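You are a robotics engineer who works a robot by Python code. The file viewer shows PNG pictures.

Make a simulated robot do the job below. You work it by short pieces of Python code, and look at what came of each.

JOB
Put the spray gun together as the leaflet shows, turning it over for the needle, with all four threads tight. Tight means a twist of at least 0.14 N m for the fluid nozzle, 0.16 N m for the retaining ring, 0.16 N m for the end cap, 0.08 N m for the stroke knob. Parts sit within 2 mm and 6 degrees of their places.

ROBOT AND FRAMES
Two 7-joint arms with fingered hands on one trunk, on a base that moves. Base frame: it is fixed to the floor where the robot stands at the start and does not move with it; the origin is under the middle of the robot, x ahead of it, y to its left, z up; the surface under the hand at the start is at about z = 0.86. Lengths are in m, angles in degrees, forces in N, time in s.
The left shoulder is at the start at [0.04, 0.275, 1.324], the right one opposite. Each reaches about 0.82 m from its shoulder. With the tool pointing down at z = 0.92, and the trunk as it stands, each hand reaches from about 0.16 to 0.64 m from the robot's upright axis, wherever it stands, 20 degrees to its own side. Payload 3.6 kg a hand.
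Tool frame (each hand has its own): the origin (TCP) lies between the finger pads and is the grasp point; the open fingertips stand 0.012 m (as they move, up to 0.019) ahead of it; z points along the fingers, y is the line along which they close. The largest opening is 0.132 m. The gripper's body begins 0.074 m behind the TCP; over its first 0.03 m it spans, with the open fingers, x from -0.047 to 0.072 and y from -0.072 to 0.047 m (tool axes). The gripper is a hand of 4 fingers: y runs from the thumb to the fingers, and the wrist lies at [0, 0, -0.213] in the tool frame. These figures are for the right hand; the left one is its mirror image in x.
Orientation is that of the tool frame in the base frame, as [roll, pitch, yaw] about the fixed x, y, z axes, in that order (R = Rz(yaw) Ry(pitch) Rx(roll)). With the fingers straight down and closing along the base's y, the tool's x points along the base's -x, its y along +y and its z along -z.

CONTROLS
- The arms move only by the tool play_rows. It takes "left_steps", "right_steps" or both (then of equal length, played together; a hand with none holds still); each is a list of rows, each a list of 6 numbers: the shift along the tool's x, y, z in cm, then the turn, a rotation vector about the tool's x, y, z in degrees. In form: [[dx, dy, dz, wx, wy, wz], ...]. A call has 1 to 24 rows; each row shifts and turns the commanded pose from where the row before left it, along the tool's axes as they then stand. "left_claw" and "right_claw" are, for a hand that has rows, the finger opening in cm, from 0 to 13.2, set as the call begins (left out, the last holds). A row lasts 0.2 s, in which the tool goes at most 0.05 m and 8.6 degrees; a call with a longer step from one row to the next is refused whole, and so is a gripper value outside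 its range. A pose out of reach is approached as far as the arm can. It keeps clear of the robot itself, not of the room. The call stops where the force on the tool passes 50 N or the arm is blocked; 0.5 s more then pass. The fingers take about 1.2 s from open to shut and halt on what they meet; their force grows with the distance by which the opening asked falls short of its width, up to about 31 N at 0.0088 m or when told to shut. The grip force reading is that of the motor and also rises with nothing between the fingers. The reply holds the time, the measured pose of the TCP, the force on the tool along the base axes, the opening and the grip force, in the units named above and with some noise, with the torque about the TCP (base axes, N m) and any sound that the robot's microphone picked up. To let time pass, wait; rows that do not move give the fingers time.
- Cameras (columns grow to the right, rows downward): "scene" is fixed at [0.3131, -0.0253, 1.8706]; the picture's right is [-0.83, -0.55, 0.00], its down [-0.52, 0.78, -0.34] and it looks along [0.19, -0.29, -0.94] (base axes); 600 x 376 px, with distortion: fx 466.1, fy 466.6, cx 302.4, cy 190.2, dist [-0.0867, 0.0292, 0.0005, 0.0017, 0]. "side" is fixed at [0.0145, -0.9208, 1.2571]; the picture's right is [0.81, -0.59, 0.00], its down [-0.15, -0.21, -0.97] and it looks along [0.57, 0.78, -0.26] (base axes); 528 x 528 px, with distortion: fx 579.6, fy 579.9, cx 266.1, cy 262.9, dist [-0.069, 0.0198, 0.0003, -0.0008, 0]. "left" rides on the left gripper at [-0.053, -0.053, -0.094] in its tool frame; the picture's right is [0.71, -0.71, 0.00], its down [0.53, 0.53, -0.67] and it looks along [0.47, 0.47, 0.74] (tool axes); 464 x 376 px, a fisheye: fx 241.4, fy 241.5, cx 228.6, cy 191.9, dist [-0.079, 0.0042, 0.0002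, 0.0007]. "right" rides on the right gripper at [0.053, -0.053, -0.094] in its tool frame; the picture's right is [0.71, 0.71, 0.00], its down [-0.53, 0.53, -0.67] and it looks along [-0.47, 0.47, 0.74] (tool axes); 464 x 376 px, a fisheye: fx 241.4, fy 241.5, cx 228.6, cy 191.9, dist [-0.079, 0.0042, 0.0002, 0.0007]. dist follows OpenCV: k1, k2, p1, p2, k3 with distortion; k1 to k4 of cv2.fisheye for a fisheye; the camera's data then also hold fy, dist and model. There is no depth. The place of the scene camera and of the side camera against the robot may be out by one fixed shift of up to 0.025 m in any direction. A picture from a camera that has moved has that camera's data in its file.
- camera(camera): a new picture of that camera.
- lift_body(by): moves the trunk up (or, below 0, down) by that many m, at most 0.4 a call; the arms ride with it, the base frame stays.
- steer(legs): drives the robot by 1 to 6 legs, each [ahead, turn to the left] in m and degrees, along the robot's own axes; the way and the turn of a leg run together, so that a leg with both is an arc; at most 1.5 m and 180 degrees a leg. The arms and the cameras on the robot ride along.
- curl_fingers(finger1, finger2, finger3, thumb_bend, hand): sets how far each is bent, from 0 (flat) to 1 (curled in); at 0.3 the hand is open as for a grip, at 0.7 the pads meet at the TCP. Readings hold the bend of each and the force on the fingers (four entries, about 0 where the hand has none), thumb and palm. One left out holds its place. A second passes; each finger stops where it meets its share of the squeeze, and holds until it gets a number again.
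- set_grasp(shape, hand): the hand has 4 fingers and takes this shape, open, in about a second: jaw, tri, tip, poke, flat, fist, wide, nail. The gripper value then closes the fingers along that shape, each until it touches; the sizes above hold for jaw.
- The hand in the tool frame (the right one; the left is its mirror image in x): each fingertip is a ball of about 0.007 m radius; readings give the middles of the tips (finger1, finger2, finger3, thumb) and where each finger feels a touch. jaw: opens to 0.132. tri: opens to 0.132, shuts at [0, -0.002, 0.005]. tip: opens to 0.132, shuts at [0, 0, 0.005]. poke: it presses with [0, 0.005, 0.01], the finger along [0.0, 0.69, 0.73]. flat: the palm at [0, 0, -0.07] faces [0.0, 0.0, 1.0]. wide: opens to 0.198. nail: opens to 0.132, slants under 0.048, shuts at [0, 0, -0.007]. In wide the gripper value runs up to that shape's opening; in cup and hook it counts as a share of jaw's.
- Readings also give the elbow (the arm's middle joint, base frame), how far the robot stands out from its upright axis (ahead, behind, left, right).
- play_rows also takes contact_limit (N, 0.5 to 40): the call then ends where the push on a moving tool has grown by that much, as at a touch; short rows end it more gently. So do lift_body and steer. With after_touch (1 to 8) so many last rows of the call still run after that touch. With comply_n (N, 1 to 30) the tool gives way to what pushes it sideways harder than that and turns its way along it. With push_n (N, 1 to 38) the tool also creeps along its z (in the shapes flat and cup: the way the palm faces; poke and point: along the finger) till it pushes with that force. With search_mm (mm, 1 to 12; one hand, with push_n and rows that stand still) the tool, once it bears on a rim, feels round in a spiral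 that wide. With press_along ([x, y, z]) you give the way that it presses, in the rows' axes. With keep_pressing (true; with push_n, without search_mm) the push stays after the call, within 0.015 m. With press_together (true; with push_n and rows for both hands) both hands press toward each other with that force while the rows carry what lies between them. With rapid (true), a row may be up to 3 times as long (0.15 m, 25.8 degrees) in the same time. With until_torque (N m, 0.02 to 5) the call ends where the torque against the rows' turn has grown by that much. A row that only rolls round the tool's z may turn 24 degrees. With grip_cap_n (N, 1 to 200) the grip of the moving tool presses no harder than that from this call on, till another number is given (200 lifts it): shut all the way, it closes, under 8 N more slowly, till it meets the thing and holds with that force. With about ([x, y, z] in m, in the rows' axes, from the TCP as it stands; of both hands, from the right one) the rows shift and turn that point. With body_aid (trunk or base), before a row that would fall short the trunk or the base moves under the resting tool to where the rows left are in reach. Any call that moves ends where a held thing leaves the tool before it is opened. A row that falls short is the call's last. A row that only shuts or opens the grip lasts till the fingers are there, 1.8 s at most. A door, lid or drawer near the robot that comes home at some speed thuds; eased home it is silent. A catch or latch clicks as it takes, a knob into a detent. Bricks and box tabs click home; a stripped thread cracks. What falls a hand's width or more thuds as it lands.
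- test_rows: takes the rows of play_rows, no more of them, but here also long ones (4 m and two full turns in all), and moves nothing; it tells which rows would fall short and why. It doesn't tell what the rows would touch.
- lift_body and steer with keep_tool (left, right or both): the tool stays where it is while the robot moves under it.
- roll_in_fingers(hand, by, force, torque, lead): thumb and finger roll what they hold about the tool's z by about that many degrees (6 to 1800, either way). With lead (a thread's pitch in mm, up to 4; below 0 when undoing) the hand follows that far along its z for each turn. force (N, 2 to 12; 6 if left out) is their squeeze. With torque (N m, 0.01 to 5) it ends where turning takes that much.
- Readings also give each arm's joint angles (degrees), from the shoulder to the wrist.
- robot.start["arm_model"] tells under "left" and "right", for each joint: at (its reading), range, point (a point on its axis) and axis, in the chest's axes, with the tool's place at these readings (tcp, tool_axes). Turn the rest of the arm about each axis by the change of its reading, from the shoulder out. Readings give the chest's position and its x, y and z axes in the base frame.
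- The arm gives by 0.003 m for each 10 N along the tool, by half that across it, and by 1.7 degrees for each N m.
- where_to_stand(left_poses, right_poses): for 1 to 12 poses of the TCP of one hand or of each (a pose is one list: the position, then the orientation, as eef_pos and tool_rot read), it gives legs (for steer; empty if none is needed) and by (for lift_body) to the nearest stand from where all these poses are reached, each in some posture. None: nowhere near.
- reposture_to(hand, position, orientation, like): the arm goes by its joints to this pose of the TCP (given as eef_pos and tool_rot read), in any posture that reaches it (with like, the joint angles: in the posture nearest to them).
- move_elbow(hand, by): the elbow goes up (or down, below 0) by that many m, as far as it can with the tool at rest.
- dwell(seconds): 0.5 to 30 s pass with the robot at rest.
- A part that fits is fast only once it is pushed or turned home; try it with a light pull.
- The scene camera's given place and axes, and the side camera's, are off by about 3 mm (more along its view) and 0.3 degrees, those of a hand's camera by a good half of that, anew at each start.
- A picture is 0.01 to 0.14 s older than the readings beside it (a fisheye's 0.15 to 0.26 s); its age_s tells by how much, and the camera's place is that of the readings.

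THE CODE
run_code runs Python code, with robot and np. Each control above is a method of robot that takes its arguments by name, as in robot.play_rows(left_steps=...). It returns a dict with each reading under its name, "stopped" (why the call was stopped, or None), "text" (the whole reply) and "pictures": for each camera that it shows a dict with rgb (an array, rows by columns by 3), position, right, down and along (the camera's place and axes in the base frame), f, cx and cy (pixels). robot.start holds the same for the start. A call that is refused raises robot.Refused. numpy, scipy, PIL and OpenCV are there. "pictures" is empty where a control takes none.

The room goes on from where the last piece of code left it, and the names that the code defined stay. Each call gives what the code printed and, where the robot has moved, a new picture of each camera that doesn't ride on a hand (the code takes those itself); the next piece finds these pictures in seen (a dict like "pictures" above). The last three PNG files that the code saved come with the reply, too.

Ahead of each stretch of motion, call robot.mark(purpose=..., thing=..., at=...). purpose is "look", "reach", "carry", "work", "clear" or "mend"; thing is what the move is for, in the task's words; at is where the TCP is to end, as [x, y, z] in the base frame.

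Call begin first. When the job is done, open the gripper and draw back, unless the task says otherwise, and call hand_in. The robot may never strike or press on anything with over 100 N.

Request:
begin()

```text
The code runs in /workdir/runs/start0.
clock: 0.0
left_eef_pos: [0.4184, 0.0018, 1.2133]
left_tool_rot: [180.0, 0.1, -180.0]
left_wrist_force: [-0.3, 0.3, 0.2]
left_wrist_torque: [0.01, -0.03, -0.01]
left_gripper_width: 0.1318
left_grasp_force: 0.1
left_shape: jaw
left_bend: [0.3, 0.3, 0.3, 0.3]
left_finger forces: [0.1, 0.1, 0.0, 0.0, 0.0, 0.0]
left_fingertips: [[-0.0736, 0.0008, 0.0046], [-0.0009, 0.0739, 0.0052], [0.0736, -0.0001, 0.0052], [0.0002, -0.0724, 0.0058]]
left_joint angles: [105.7, 28.7, -76.7, 86.4, -71.9, 89.9, -10.5]
left_elbow: [0.3372, 0.2844, 1.4197]
right_eef_pos: [0.3497, -0.4173, 1.2613]
right_tool_rot: [180.0, 0.2, 179.9]
right_wrist_force: [0.3, -0.2, -0.6]
right_wrist_torque: [-0.02, -0.02, 0.03]
right_gripper_width: 0.1316
right_grasp_force: 0.1
right_shape: jaw
right_bend: [0.3, 0.3, 0.3, 0.3]
right_finger forces: [0.1, 0.0, 0.0, 0.0, 0.1, 0.0]
right_fingertips: [[0.0714, 0.0005, 0.005], [0.0001, 0.0724, 0.0046], [-0.0715, 0.0002, 0.0053], [-0.0003, -0.0732, 0.0044]]
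right_joint angles: [-9.3, 138.0, 11.6, 108.4, -44.4, 75.2, 108.7]
right_elbow: [0.0716, -0.4923, 1.5314]
trunk travel left (down, up): [-0.575, 0.101]
robot x, y, heading: [0.0021, -0.0006, -0.1]
stands out: [0.5, 0.25, 0.355, 0.564]
chest position: [0.0016, -0.0003, 1.2989]
chest axes: [[1.0, 0.0, -0.0032], [0.0, 1.0, 0.0], [0.0032, 0.0, 1.0]]
at 0 s; pictures: scene, side
```

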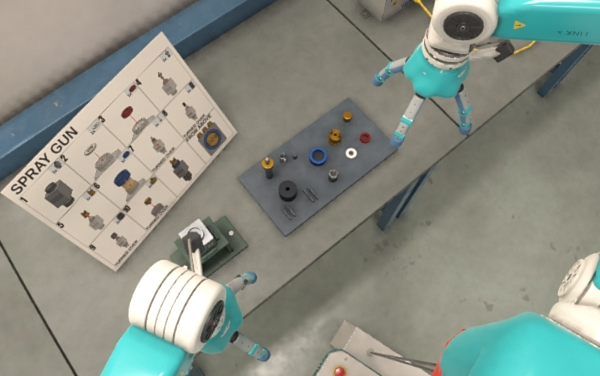

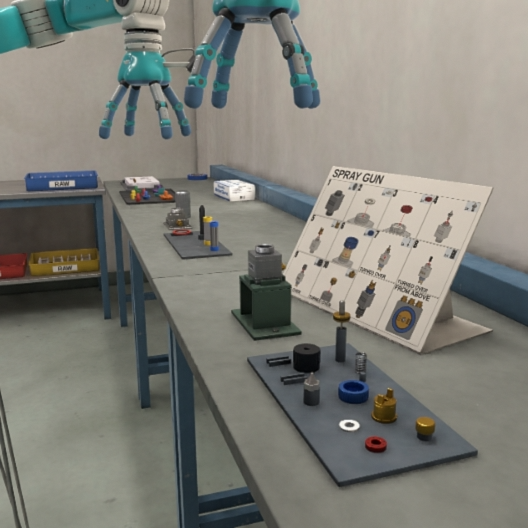

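```python
from PIL import Image
import cv2, os
print(robot.start.keys())
print(robot.start['pictures'].keys())
for k,v in robot.start['pictures'].items():
    print(k,{a:b for a,b in v.items() if a!='rgb'})
P={}
for c in ['left','right']:
    r=robot.camera(camera=c)
    print(r['text'])
    P[c]=r['pictures'][c]
    print({a:b for a,b in P[c].items() if a!='rgb'})
    Image.fromarray(P[c]['rgb']).resize((928,752),Image.LANCZOS).save(f'{c}0.png')
print(robot.start['arm_model'])
print(os.getcwd(), os.listdir('.'))
```

```text
dict_keys(['stopped', 'text', 'clock', 'left_eef_pos', 'left_tool_rot', 'left_wrist_force', 'left_wrist_torque', 'left_gripper_width', 'left_grasp_force', 'left_shape', 'left_bend', 'left_finger forces', 'left_fingertips', 'left_joint angles', 'left_elbow', 'right_eef_pos', 'right_tool_rot', 'right_wrist_force', 'right_wrist_torque', 'right_gripper_width', 'right_grasp_force', 'right_shape', 'right_bend', 'right_finger forces', 'right_fingertips', 'right_joint angles', 'right_elbow', 'trunk travel left (down, up)', 'robot x, y, heading', 'stands out', 'chest position', 'chest axes', 'pictures', 'arm_model'])
dict_keys(['scene', 'right', 'left', 'side'])
scene {'position': array([ 0.3131, -0.0253,  1.8706]), 'right': array([-0.8322, -0.5545,  0.    ]), 'down': array([-0.5205,  0.7811, -0.3449]), 'along': array([ 0.1913, -0.287 , -0.9386]), 'f': 466.1, 'cx': 302.4, 'cy': 190.2, 'fy': 466.6, 'dist': array([-0.0867,  0.0292,  0.0005,  0.0017,  0.    ]), 'model': 'radial', 'age_s': 0.037}
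right {'position': array([ 0.297 , -0.4715,  1.3548]), 'right': array([-7.070e-01,  7.073e-01, -3.000e-04]), 'down': array([0.5253, 0.5254, 0.6694]), 'along': array([ 0.4736,  0.473 , -0.743 ]), 'f': 241.4, 'cx': 228.6, 'cy': 191.9, 'fy': 241.5, 'dist': array([-0.079 ,  0.0042,  0.0002,  0.0007]), 'model': 'fisheye', 'age_s': 0.211}
left {'position': array([ 0.4719, -0.0517,  1.3085]), 'right': array([-7.061e-01, -7.082e-01, -4.000e-04]), 'down': array([-0.5275,  0.5255,  0.6676]), 'along': array([-0.4725,  0.4716, -0.7446]), 'f': 241.4, 'cx': 228.6, 'cy': 191.9, 'fy': 241.5, 'dist': array([-0.079 ,  0.0042,  0.0002,  0.0007]), 'model': 'fisheye', 'age_s': 0.229}
side {'position': array([ 0.0145, -0.9208,  1.2571]), 'right': array([ 0.8098, -0.5867,  0.    ]), 'down': array([-0.1526, -0.2106, -0.9656]), 'along': array([ 0.5666,  0.7819, -0.2601]), 'f': 579.6, 'cx': 266.1, 'cy': 262.9, 'fy': 579.9, 'dist': array([-0.069 ,  0.0198,  0.0003, -0.0008,  0.    ]), 'model': 'radial', 'age_s': 0.02}
taken
{'position': array([ 0.4719, -0.0517,  1.3085]), 'right': array([-7.061e-01, -7.082e-01, -4.000e-04]), 'down': array([-0.5275,  0.5255,  0.6676]), 'along': array([-0.4725,  0.4716, -0.7446]), 'f': 241.4, 'cx': 228.6, 'cy': 191.9, 'fy': 241.5, 'dist': array([-0.079 ,  0.0042,  0.0002,  0.0007]), 'model': 'fisheye', 'age_s': 0.229}
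taken
{'position': array([ 0.297 , -0.4715,  1.3548]), 'right': array([-7.070e-01,  7.073e-01, -3.000e-04]), 'down': array([0.5253, 0.5254, 0.6694]), 'along': array([ 0.4736,  0.473 , -0.743 ]), 'f': 241.4, 'cx': 228.6, 'cy': 191.9, 'fy': 241.5, 'dist': array([-0.079 ,  0.0042,  0.0002,  0.0007]), 'model': 'fisheye', 'age_s': 0.211}
{'left': {'at': [105.74, 28.65, -76.71, 86.38, -71.88, 89.93, -10.53], 'range': [[-66.0, 170.0], [-23.0, 147.0], [-147.0, 147.0], [2.0, 144.0], [-164.0, 164.0], [-115.0, 115.0], [-172.0, 172.0]], 'point': [[0.019, 0.2146, 0.0015], [0.0384, 0.2751, 0.0259], [0.1266, 0.2855, 0.0553], [0.3362, 0.2809, 0.1231], [0.3803, 0.1954, 0.1323], [0.4162, 0.0029, 0.1322], [0.4164, 0.0029, 0.0772]], 'axis': [[0.0002, -0.9554, -0.2955], [-0.272, -0.2844, 0.9193], [-0.9431, -0.1113, -0.3135], [0.3087, 0.0579, -0.9494], [-0.1832, 0.9831, 0.0004], [0.9831, 0.1832, 0.0032], [-0.0033, 0.0002, 1.0]], 'slides': [False, False, False, False, False, False, False], 'tcp': [0.4169, 0.0028, -0.0807], 'tool_axes': [[-1.0, -0.0004, -0.0033], [-0.0004, 1.0, -0.0002], [0.0033, -0.0002, -1.0]]}, 'right': {'at': [-9.35, 137.98, 11.61, 108.43, -44.39, 75.22, 108.71], 'range': [[-66.0, 170.0], [-23.0, 147.0], [-147.0, 147.0], [2.0, 144.0], [-164.0, 164.0], [-115.0, 115.0], [-172.0, 172.0]], 'point': [[0.019, -0.2145, 0.0015], [0.0158, -0.2825, 0.0018], [0.0235, -0.3453, 0.0707], [0.0705, -0.489, 0.231], [0.1665, -0.4781, 0.2281], [0.3462, -0.4176, 0.179], [0.3465, -0.4176, 0.124]], 'axis': [[-0.0002, -0.9553, 0.2956], [-0.9868, 0.048, 0.1544], [0.0826, -0.6714, 0.7365], [-0.0625, 0.7341, 0.6762], [0.9175, 0.3089, -0.2506], [-0.3195, 0.9476, -0.0015], [0.0049, 0.0001, -1.0]], 'slides': [False, False, False, False, False, False, False], 'tcp': [0.3473, -0.4176, -0.0339], 'tool_axes':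 [[-1.0, 0.0013, -0.0049], [0.0013, 1.0, 0.0001], [0.0049, 0.0001, -1.0]]}}
/workdir/runs/start0 ['now.json', '.link', 'left0.png', '.new', '.mark', '.shown', 'right0.png', 'printed.txt', 'pics']
at 0 s; pictures: left0.png, right0.png
```

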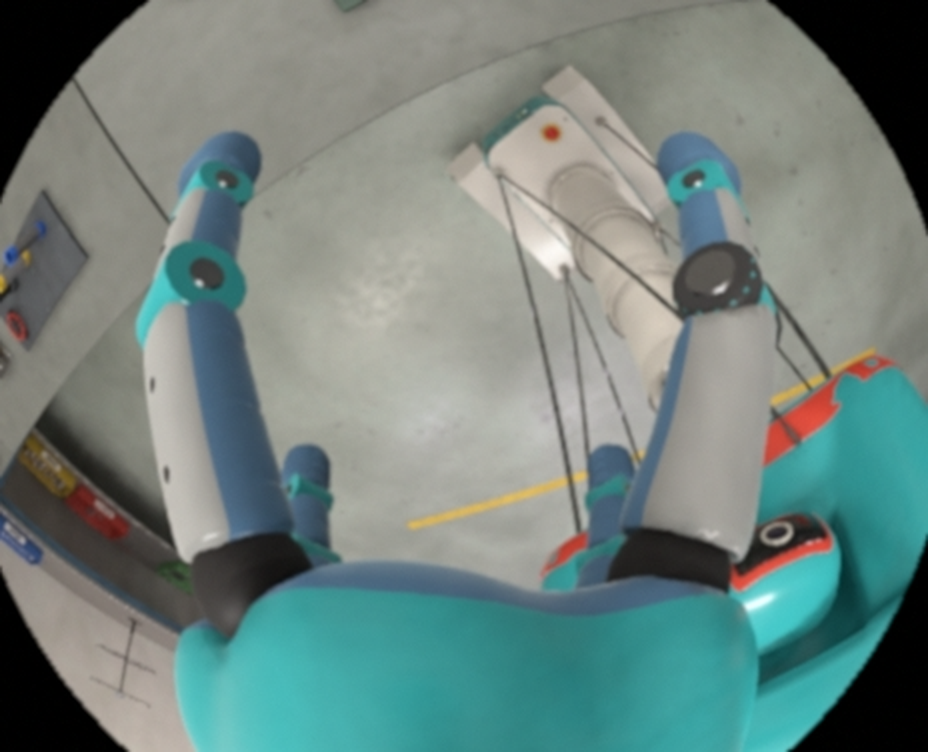

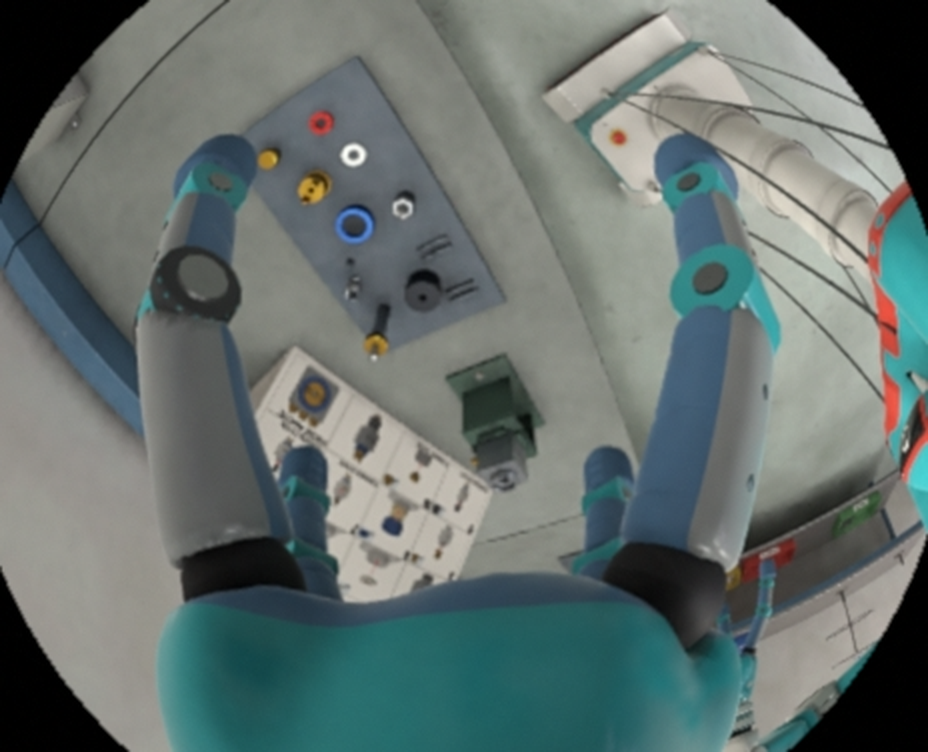

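```python
def avg(cam,n=8):
    ims=[]
    for i in range(n):
        r=robot.camera(camera=cam); p=r['pictures'][cam]; ims.append(p['rgb'].astype(np.float32))
    p=dict(p); p['rgb']=np.mean(ims,0); p['std']=np.std(ims,0).mean()
    return p
S0=avg('scene',12); D0=avg('side',12)
print(S0['std'],D0['std'])
def u8(a): return np.clip(a,0,255).astype(np.uint8)
def crop(p,x0,y0,x1,y1,s,name=None):
    a=p['rgb'] if isinstance(p,dict) else p
    im=Image.fromarray(u8(a[y0:y1,x0:x1])).resize(((x1-x0)*s,(y1-y0)*s),Image.BICUBIC)
    if name: im.save(name)
    return im
def rect(p,src,W,H,name):
    M=cv2.getPerspectiveTransform(np.float32(src),np.float32([[0,0],[W,0],[W,H],[0,H]]))
    a=cv2.warpPerspective(p['rgb'].astype(np.float32),M,(W,H),flags=cv2.INTER_LANCZOS4)
    Image.fromarray(u8(a)).save(name)
rect(S0,[[0,192],[162,31],[238,133],[116,271]],1400,1000,'leaf_scene.png')
rect(D0,[[333,165],[493,186],[420,353],[277,287]],1400,1000,'leaf_side.png')
crop(D0,220,230,490,500,5,'side_parts.png')
```

```text
0.73918027 0.7166552
at 0 s; pictures: leaf_scene.png, leaf_side.png, side_parts.png
```

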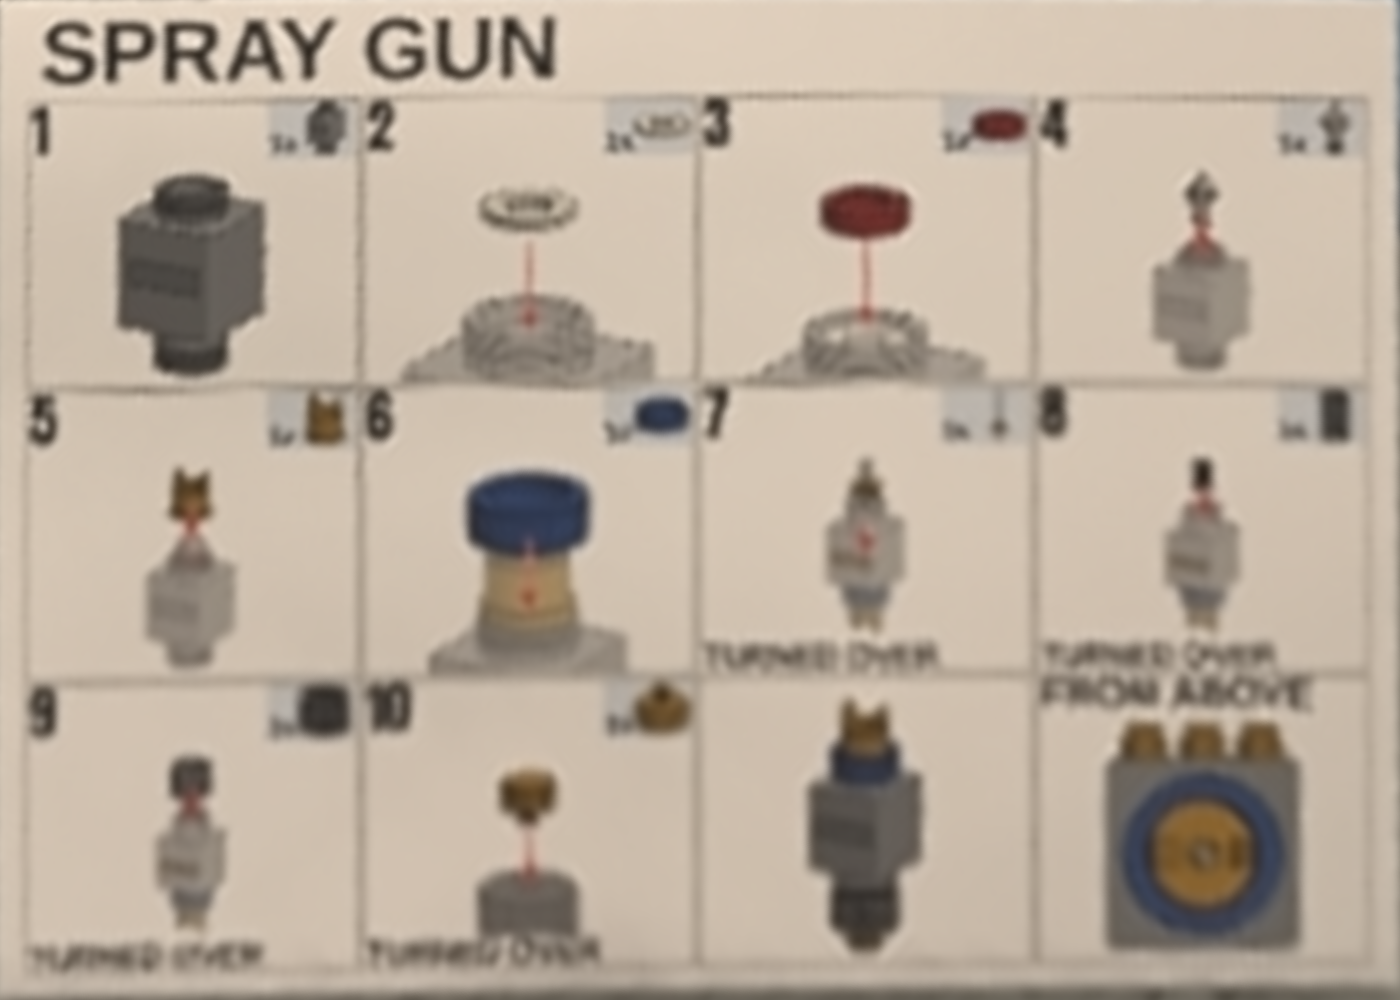

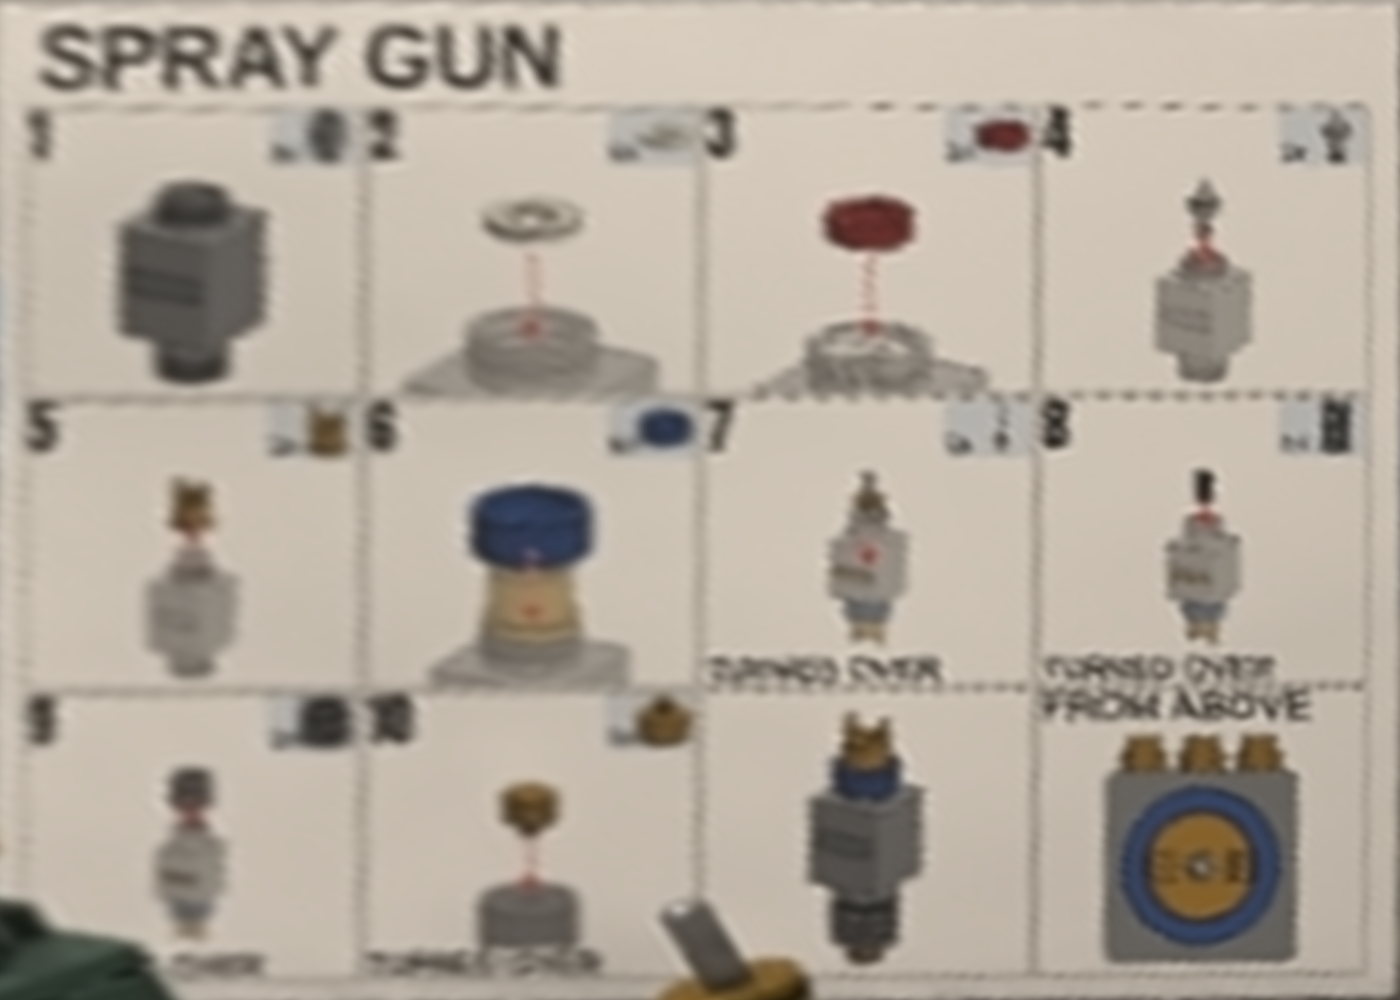

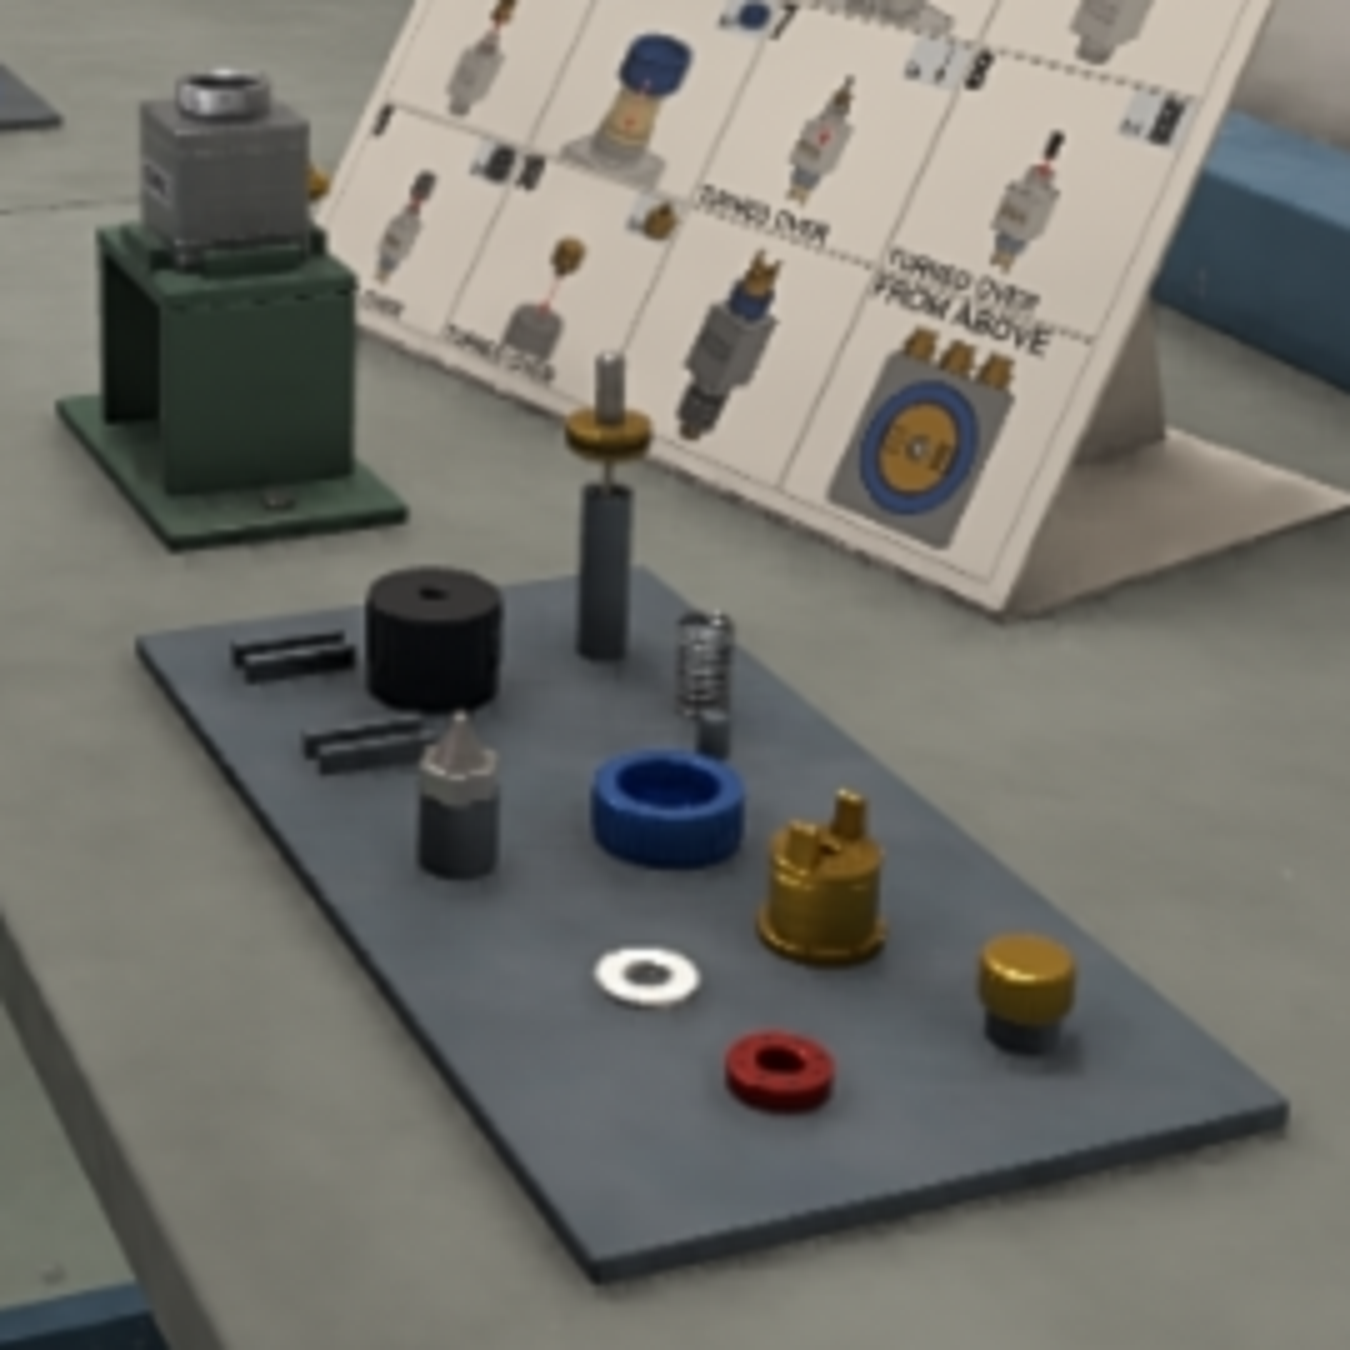

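```python
crop(S0,225,85,405,245,8,'scene_parts.png')
crop(S0,160,200,260,290,12,'scene_stand.png')
crop(D0,222,235,312,345,12,'side_stand.png')
```

```text
at 0 s; pictures: scene_parts.png, scene_stand.png, side_stand.png
```

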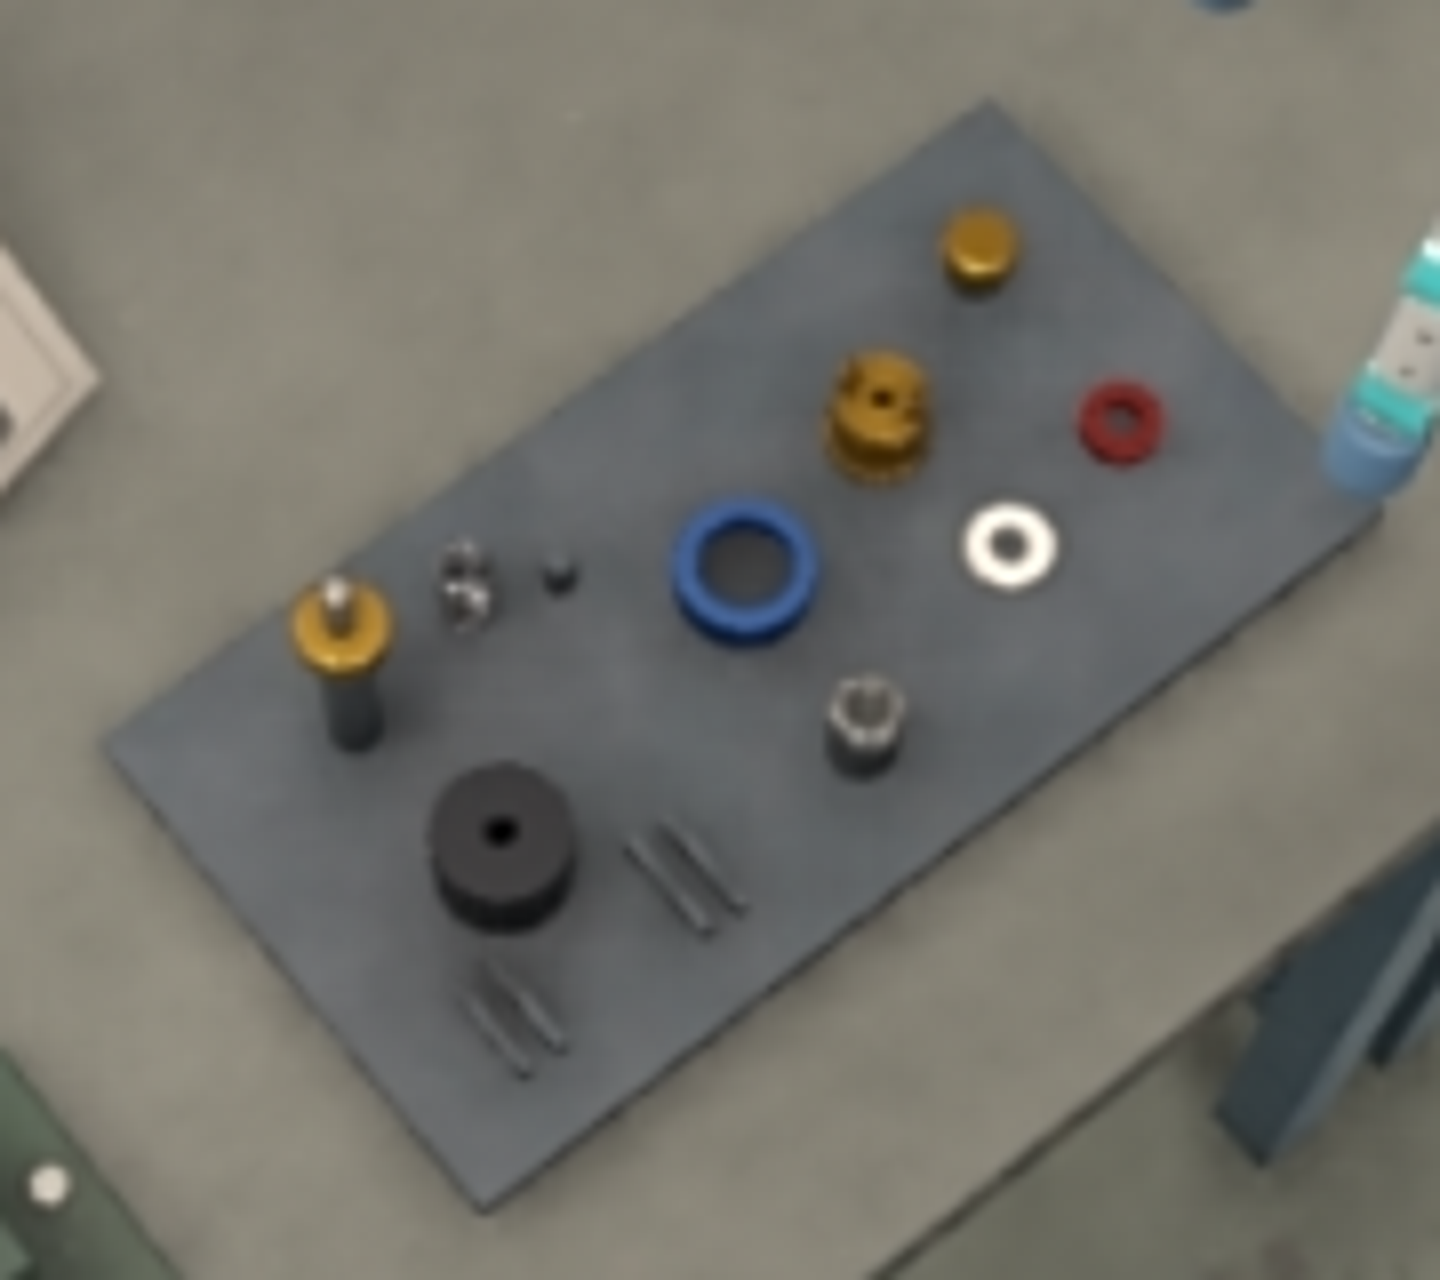

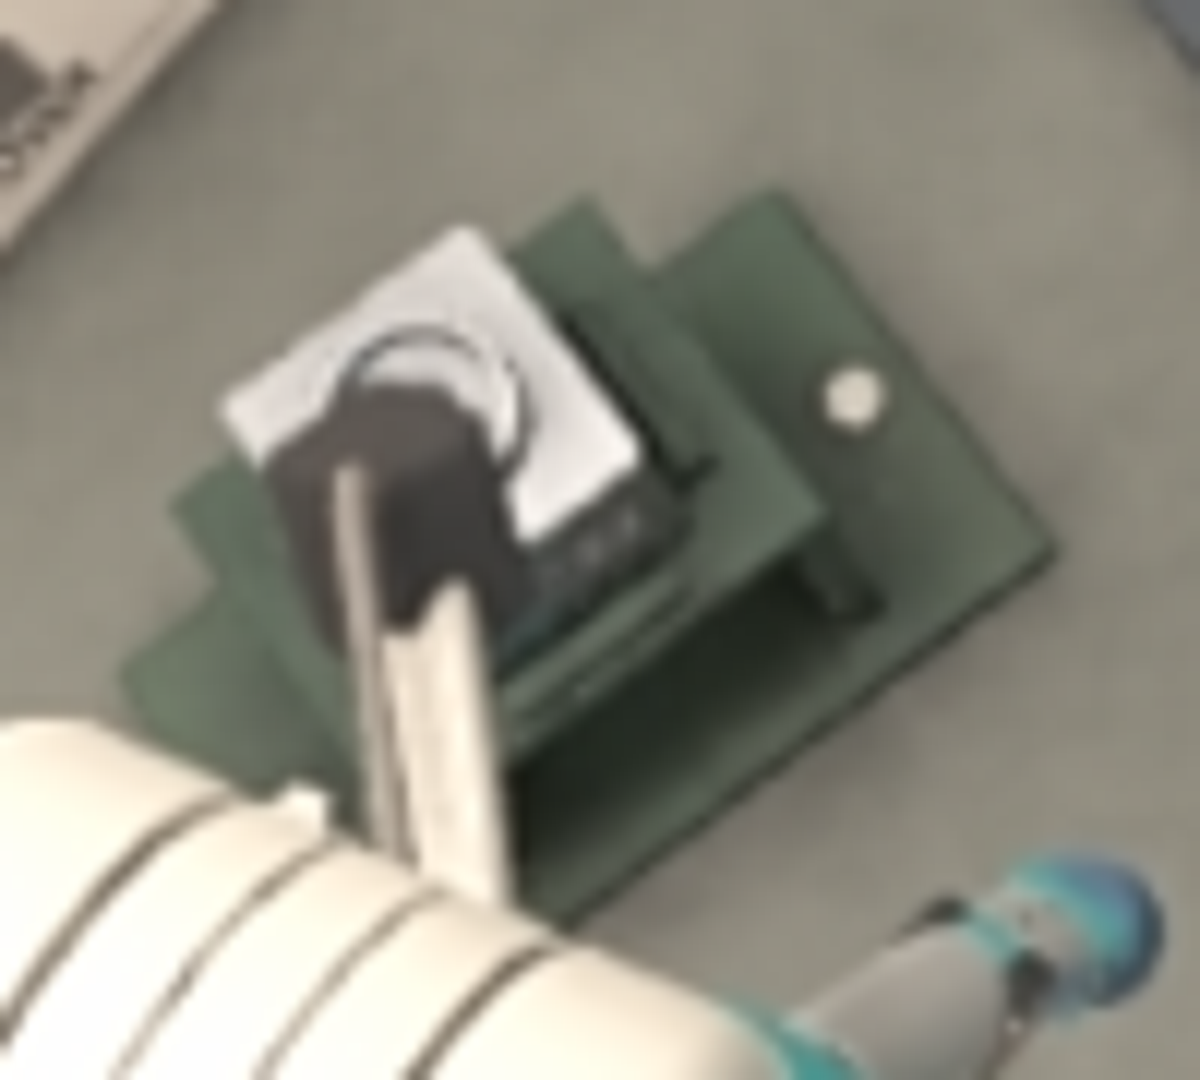

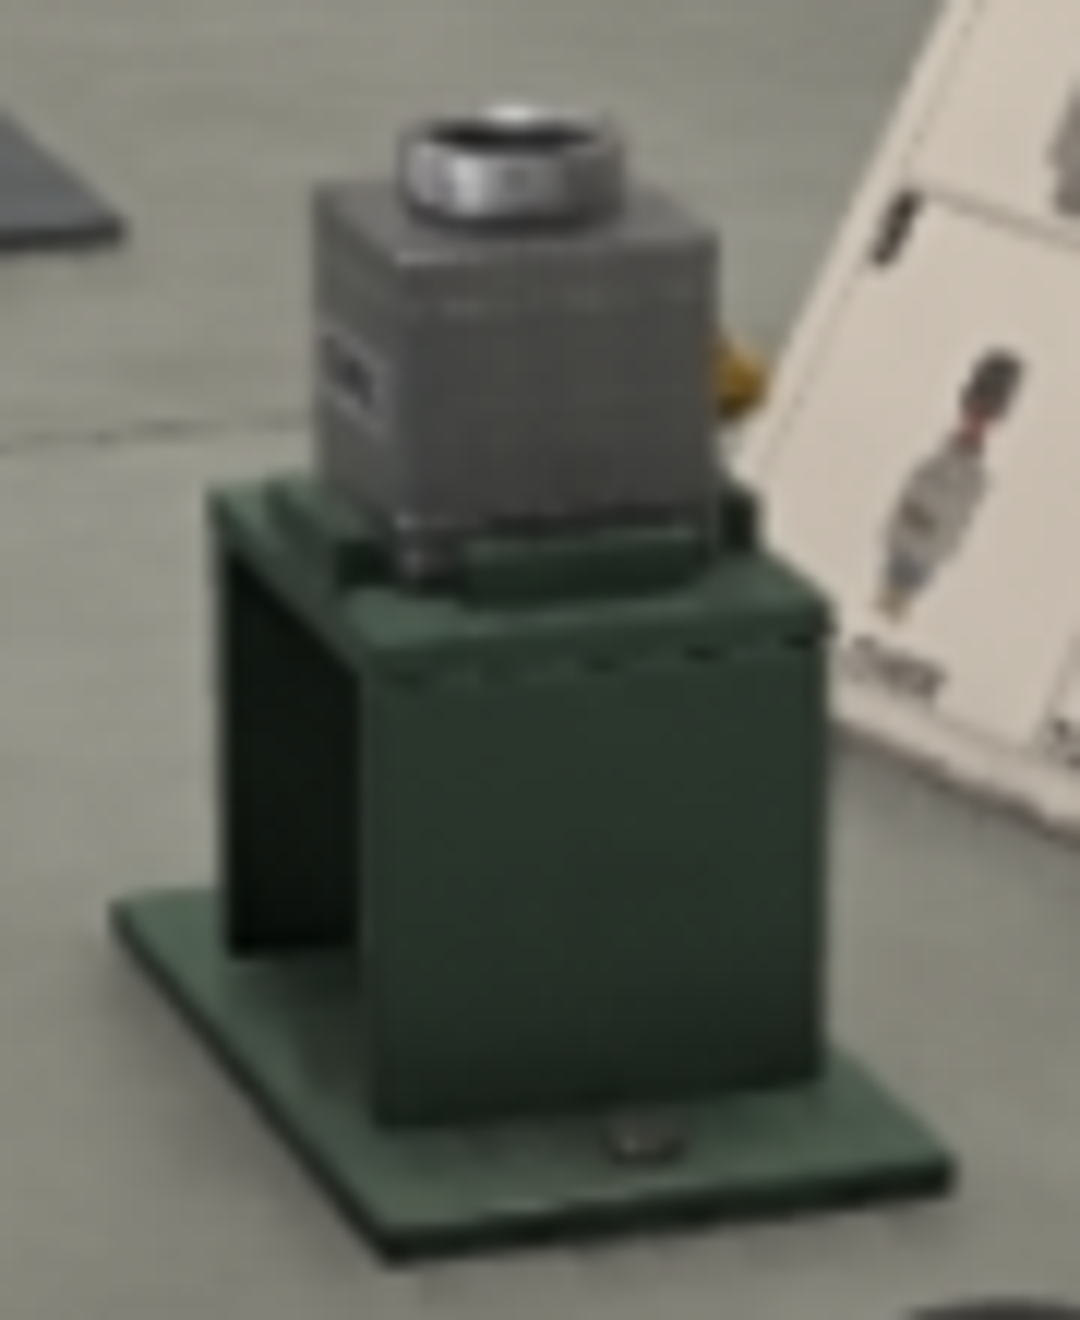

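```python
from scipy.spatial.transform import Rotation as Rot
from scipy.optimize import least_squares
def Rc(p):
    M=np.array([p['right'],p['down'],p['along']],float)
    U,_,Vt=np.linalg.svd(M); return U@Vt
def proj(p,X):
    X=np.atleast_2d(np.array(X,float)); c=(X-p['position'])@Rc(p).T
    d=p['dist']
    if p['model']=='fisheye':
        r=np.hypot(c[:,0],c[:,1]); th=np.arctan2(r,c[:,2])
        td=th*(1+d[0]*th**2+d[1]*th**4+d[2]*th**6+d[3]*th**8)
        x=td*c[:,0]/np.maximum(r,1e-12); y=td*c[:,1]/np.maximum(r,1e-12)
    else:
        a=c[:,0]/c[:,2]; b=c[:,1]/c[:,2]; r2=a*a+b*b
        k=1+d[0]*r2+d[1]*r2**2+d[4]*r2**3
        x=a*k+2*d[2]*a*b+d[3]*(r2+2*a*a); y=b*k+d[2]*(r2+2*b*b)+2*d[3]*a*b
    return np.stack([p['f']*x+p['cx'],p['fy']*y+p['cy']],1)
def ray(p,uv):
    uv=np.atleast_2d(np.array(uv,float))
    x=(uv[:,0]-p['cx'])/p['f']; y=(uv[:,1]-p['cy'])/p['fy']; d=p['dist']
    if p['model']=='fisheye':
        td=np.hypot(x,y); th=td.copy()
        for i in range(30):
            th=td/(1+d[0]*th**2+d[1]*th**4+d[2]*th**6+d[3]*th**8)
        s=np.sin(th)/np.maximum(td,1e-12)
        c=np.stack([x*s,y*s,np.cos(th)],1)
    else:
        a,b=x.copy(),y.copy()
        for i in range(30):
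            r2=a*a+b*b; k=1+d[0]*r2+d[1]*r2**2+d[4]*r2**3
            a,b=(x-2*d[2]*a*b-d[3]*(r2+2*a*a))/k,(y-d[2]*(r2+2*b*b)-2*d[3]*a*b)/k
        c=np.stack([a,b,np.ones_like(a)],1); c/=np.linalg.norm(c,axis=1)[:,None]
    return c@Rc(p)
def onz(p,uv,z):
    r=ray(p,uv); t=(z-p['position'][2])/r[:,2]
    return np.squeeze(p['position']+r*t[:,None])
def tri(obs):
    A=np.zeros((3,3)); b=np.zeros(3)
    for p,uv in obs:
        r=ray(p,uv)[0]; M=np.eye(3)-np.outer(r,r); A+=M; b+=M@p['position']
    X=np.linalg.solve(A,b)
    return X,[np.round(proj(p,X)[0]-uv,2) for p,uv in obs]
def cp(x0,y0,s): return lambda X,Y: np.array([x0+X/s-0.5,y0+Y/s-0.5])
np.set_printoptions(precision=4,suppress=True,linewidth=160)
R0=avg('right',10); L0=avg('left',6)
sc=cp(225,85,8); sd=cp(220,230,5); sc2=cp(160,200,12); sd2=cp(222,235,12)
pts={
'tray_nearR':(sc(1385,512),sd(598,1268)),
'tray_farR':(sc(989,98),sd(1288,1103)),
'tray_nearL':(sc(484,1210),sd(137,640)),
'tray_farL':(sc(102,745),sd(640,565)),
'white':(sc(1010,545),sd(647,974)),
'red':(sc(1122,420),sd(780,1060)),
'knob':(sc(981,242),sd(1027,960)),
'blue':(sc(745,565),sd(668,778)),
'endcap':(sc(501,830),sd(434,594)),
'needle_top':(sc(336,590),sd(610,356)),
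'noz_tip':(sc(867,693),sd(460,712)),
'aircap':(sc(882,398),sd(826,850)),
'body_c1':(sc2(645,458),sd2(402,258)),
'body_c2':(sc2(467,222),sd2(718,235)),
'stand_c1':(sc2(826,512),sd2(368,645)),
'stand_c2':(sc2(587,195),sd2(830,600)),
'base_c1':(sc2(1055,542),sd2(390,1238)),
'base_c2':(sc2(775,188),sd2(955,1160)),
'bolt':(sc2(855,397),sd2(640,1135)),
}
for k,(a,b) in pts.items():
    X,e=tri([(S0,a),(D0,b)]); print(k,X,e)
crop(R0,110,15,290,255,6,'r0.png')
```

```text
tray_nearR [ 0.3862 -0.5412  0.8747] [array([0.17, 0.38]), array([ 0.88, -0.3 ])]
tray_farR [ 0.5562 -0.5939  0.8763] [array([0.21, 0.85]), array([ 1.71, -0.75])]
tray_nearL [ 0.4873 -0.2191  0.8748] [array([0.34, 0.64]), array([ 0.97, -0.28])]
tray_farL [ 0.6562 -0.2709  0.8762] [array([0.25, 0.66]), array([ 0.89, -0.36])]
white [ 0.4714 -0.4674  0.8802] [array([0.27, 0.66]), array([ 1.26, -0.47])]
red [ 0.4646 -0.5185  0.8843] [array([0.22, 0.6 ]), array([ 1.21, -0.46])]
knob [ 0.5272 -0.5385  0.898 ] [array([0.22, 0.75]), array([ 1.43, -0.61])]
blue [ 0.5293 -0.4137  0.8941] [array([0.22, 0.57]), array([ 0.97, -0.38])]
endcap [ 0.5383 -0.3039  0.9075] [array([0.33, 0.76]), array([ 1.14, -0.41])]
needle_top [ 0.5964 -0.3156  0.9747] [array([0.32, 0.91]), array([ 1.24, -0.53])]
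noz_tip [ 0.4747 -0.3898  0.9199] [array([0.21, 0.49]), array([ 0.84, -0.3 ])]
aircap [ 0.5233 -0.4769  0.9018] [array([0.24, 0.69]), array([ 1.24, -0.51])]
body_c1 [ 0.5767 -0.114   1.0052] [array([0.3 , 0.65]), array([ 0.75, -0.25])]
body_c2 [ 0.6242 -0.1287  1.0049] [array([0.41, 0.96]), array([ 1.07, -0.4 ])]
stand_c1 [ 0.5609 -0.1287  0.953 ] [array([0.44, 0.92]), array([ 1.12, -0.36])]
stand_c2 [ 0.6288 -0.1505  0.953 ] [array([0.36, 0.86]), array([ 1.01, -0.38])]
base_c1 [ 0.5445 -0.1568  0.8739] [array([0.36, 0.72]), array([ 0.98, -0.3 ])]
base_c2 [ 0.6278 -0.1823  0.8746] [array([0.26, 0.6 ]), array([ 0.77, -0.28])]
bolt [ 0.5892 -0.1573  0.8797] [array([0.41, 0.88]), array([ 1.15, -0.38])]
at 0 s; pictures: r0.png
```

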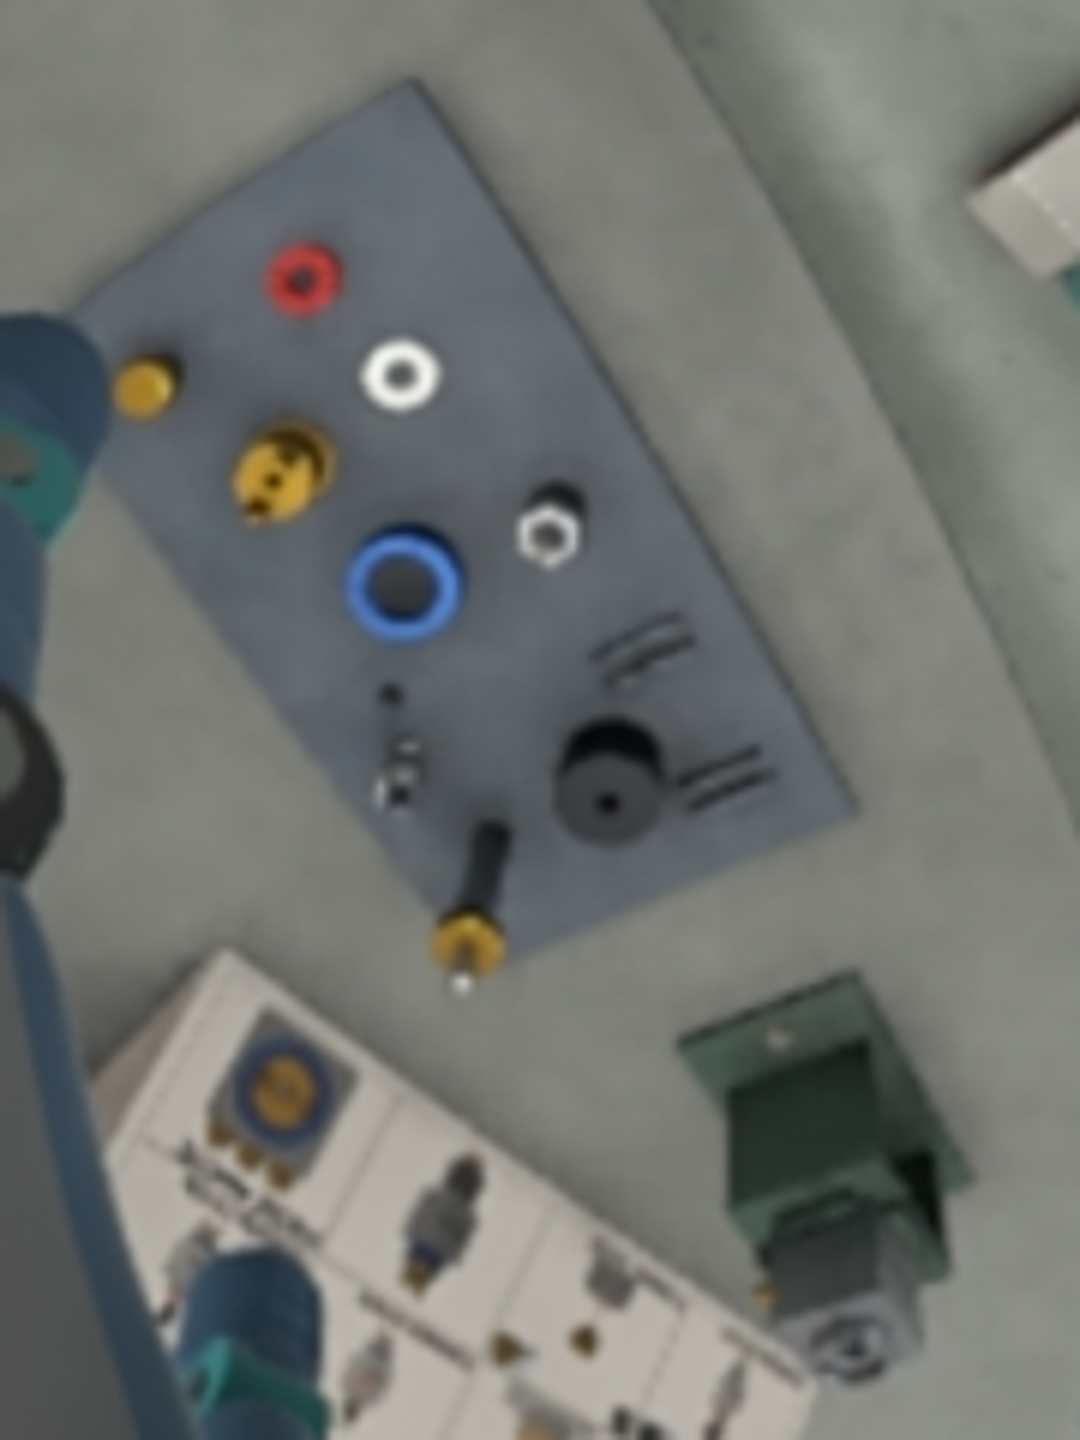

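```python
from PIL import ImageDraw
st=robot.start
def pose(r,h):
    return np.array(r[h+'_eef_pos'],float), Rot.from_euler('xyz',r[h+'_tool_rot'],degrees=True).as_matrix()
def tips(r,h):
    p,R=pose(r,h); return p+np.array(r[h+'_fingertips'])@R.T
def over(p,x0,y0,x1,y1,s,pts3=None,name=None,col=(255,0,0),curves=None):
    im=crop(p,x0,y0,x1,y1,s); d=ImageDraw.Draw(im)
    if pts3 is not None:
        for u,v in proj(p,pts3):
            X=(u-x0+0.5)*s; Y=(v-y0+0.5)*s
            d.line([X-6,Y,X+6,Y],fill=col); d.line([X,Y-6,X,Y+6],fill=col)
    if curves:
        for c in curves:
            uv=proj(p,c); d.line([((u-x0+0.5)*s,(v-y0+0.5)*s) for u,v in uv],fill=(0,255,0))
    if name: im.save(name)
    return im
T=np.vstack([tips(st,'left'),tips(st,'right')])
print(T)
over(D0,90,0,330,150,6,T,'a.png')
over(S0,360,50,490,165,8,T,'b.png')
over(S0,200,255,290,376,8,T,'c.png')
```

```text
[[ 0.492   0.0026  1.2088]
 [ 0.4193  0.0757  1.2081]
 [ 0.3448  0.0017  1.208 ]
 [ 0.4182 -0.0706  1.2075]
 [ 0.2783 -0.4167  1.2561]
 [ 0.3497 -0.3449  1.2567]
 [ 0.4212 -0.4172  1.2562]
 [ 0.3499 -0.4905  1.2569]]
at 0 s; pictures: a.png, b.png, c.png
```

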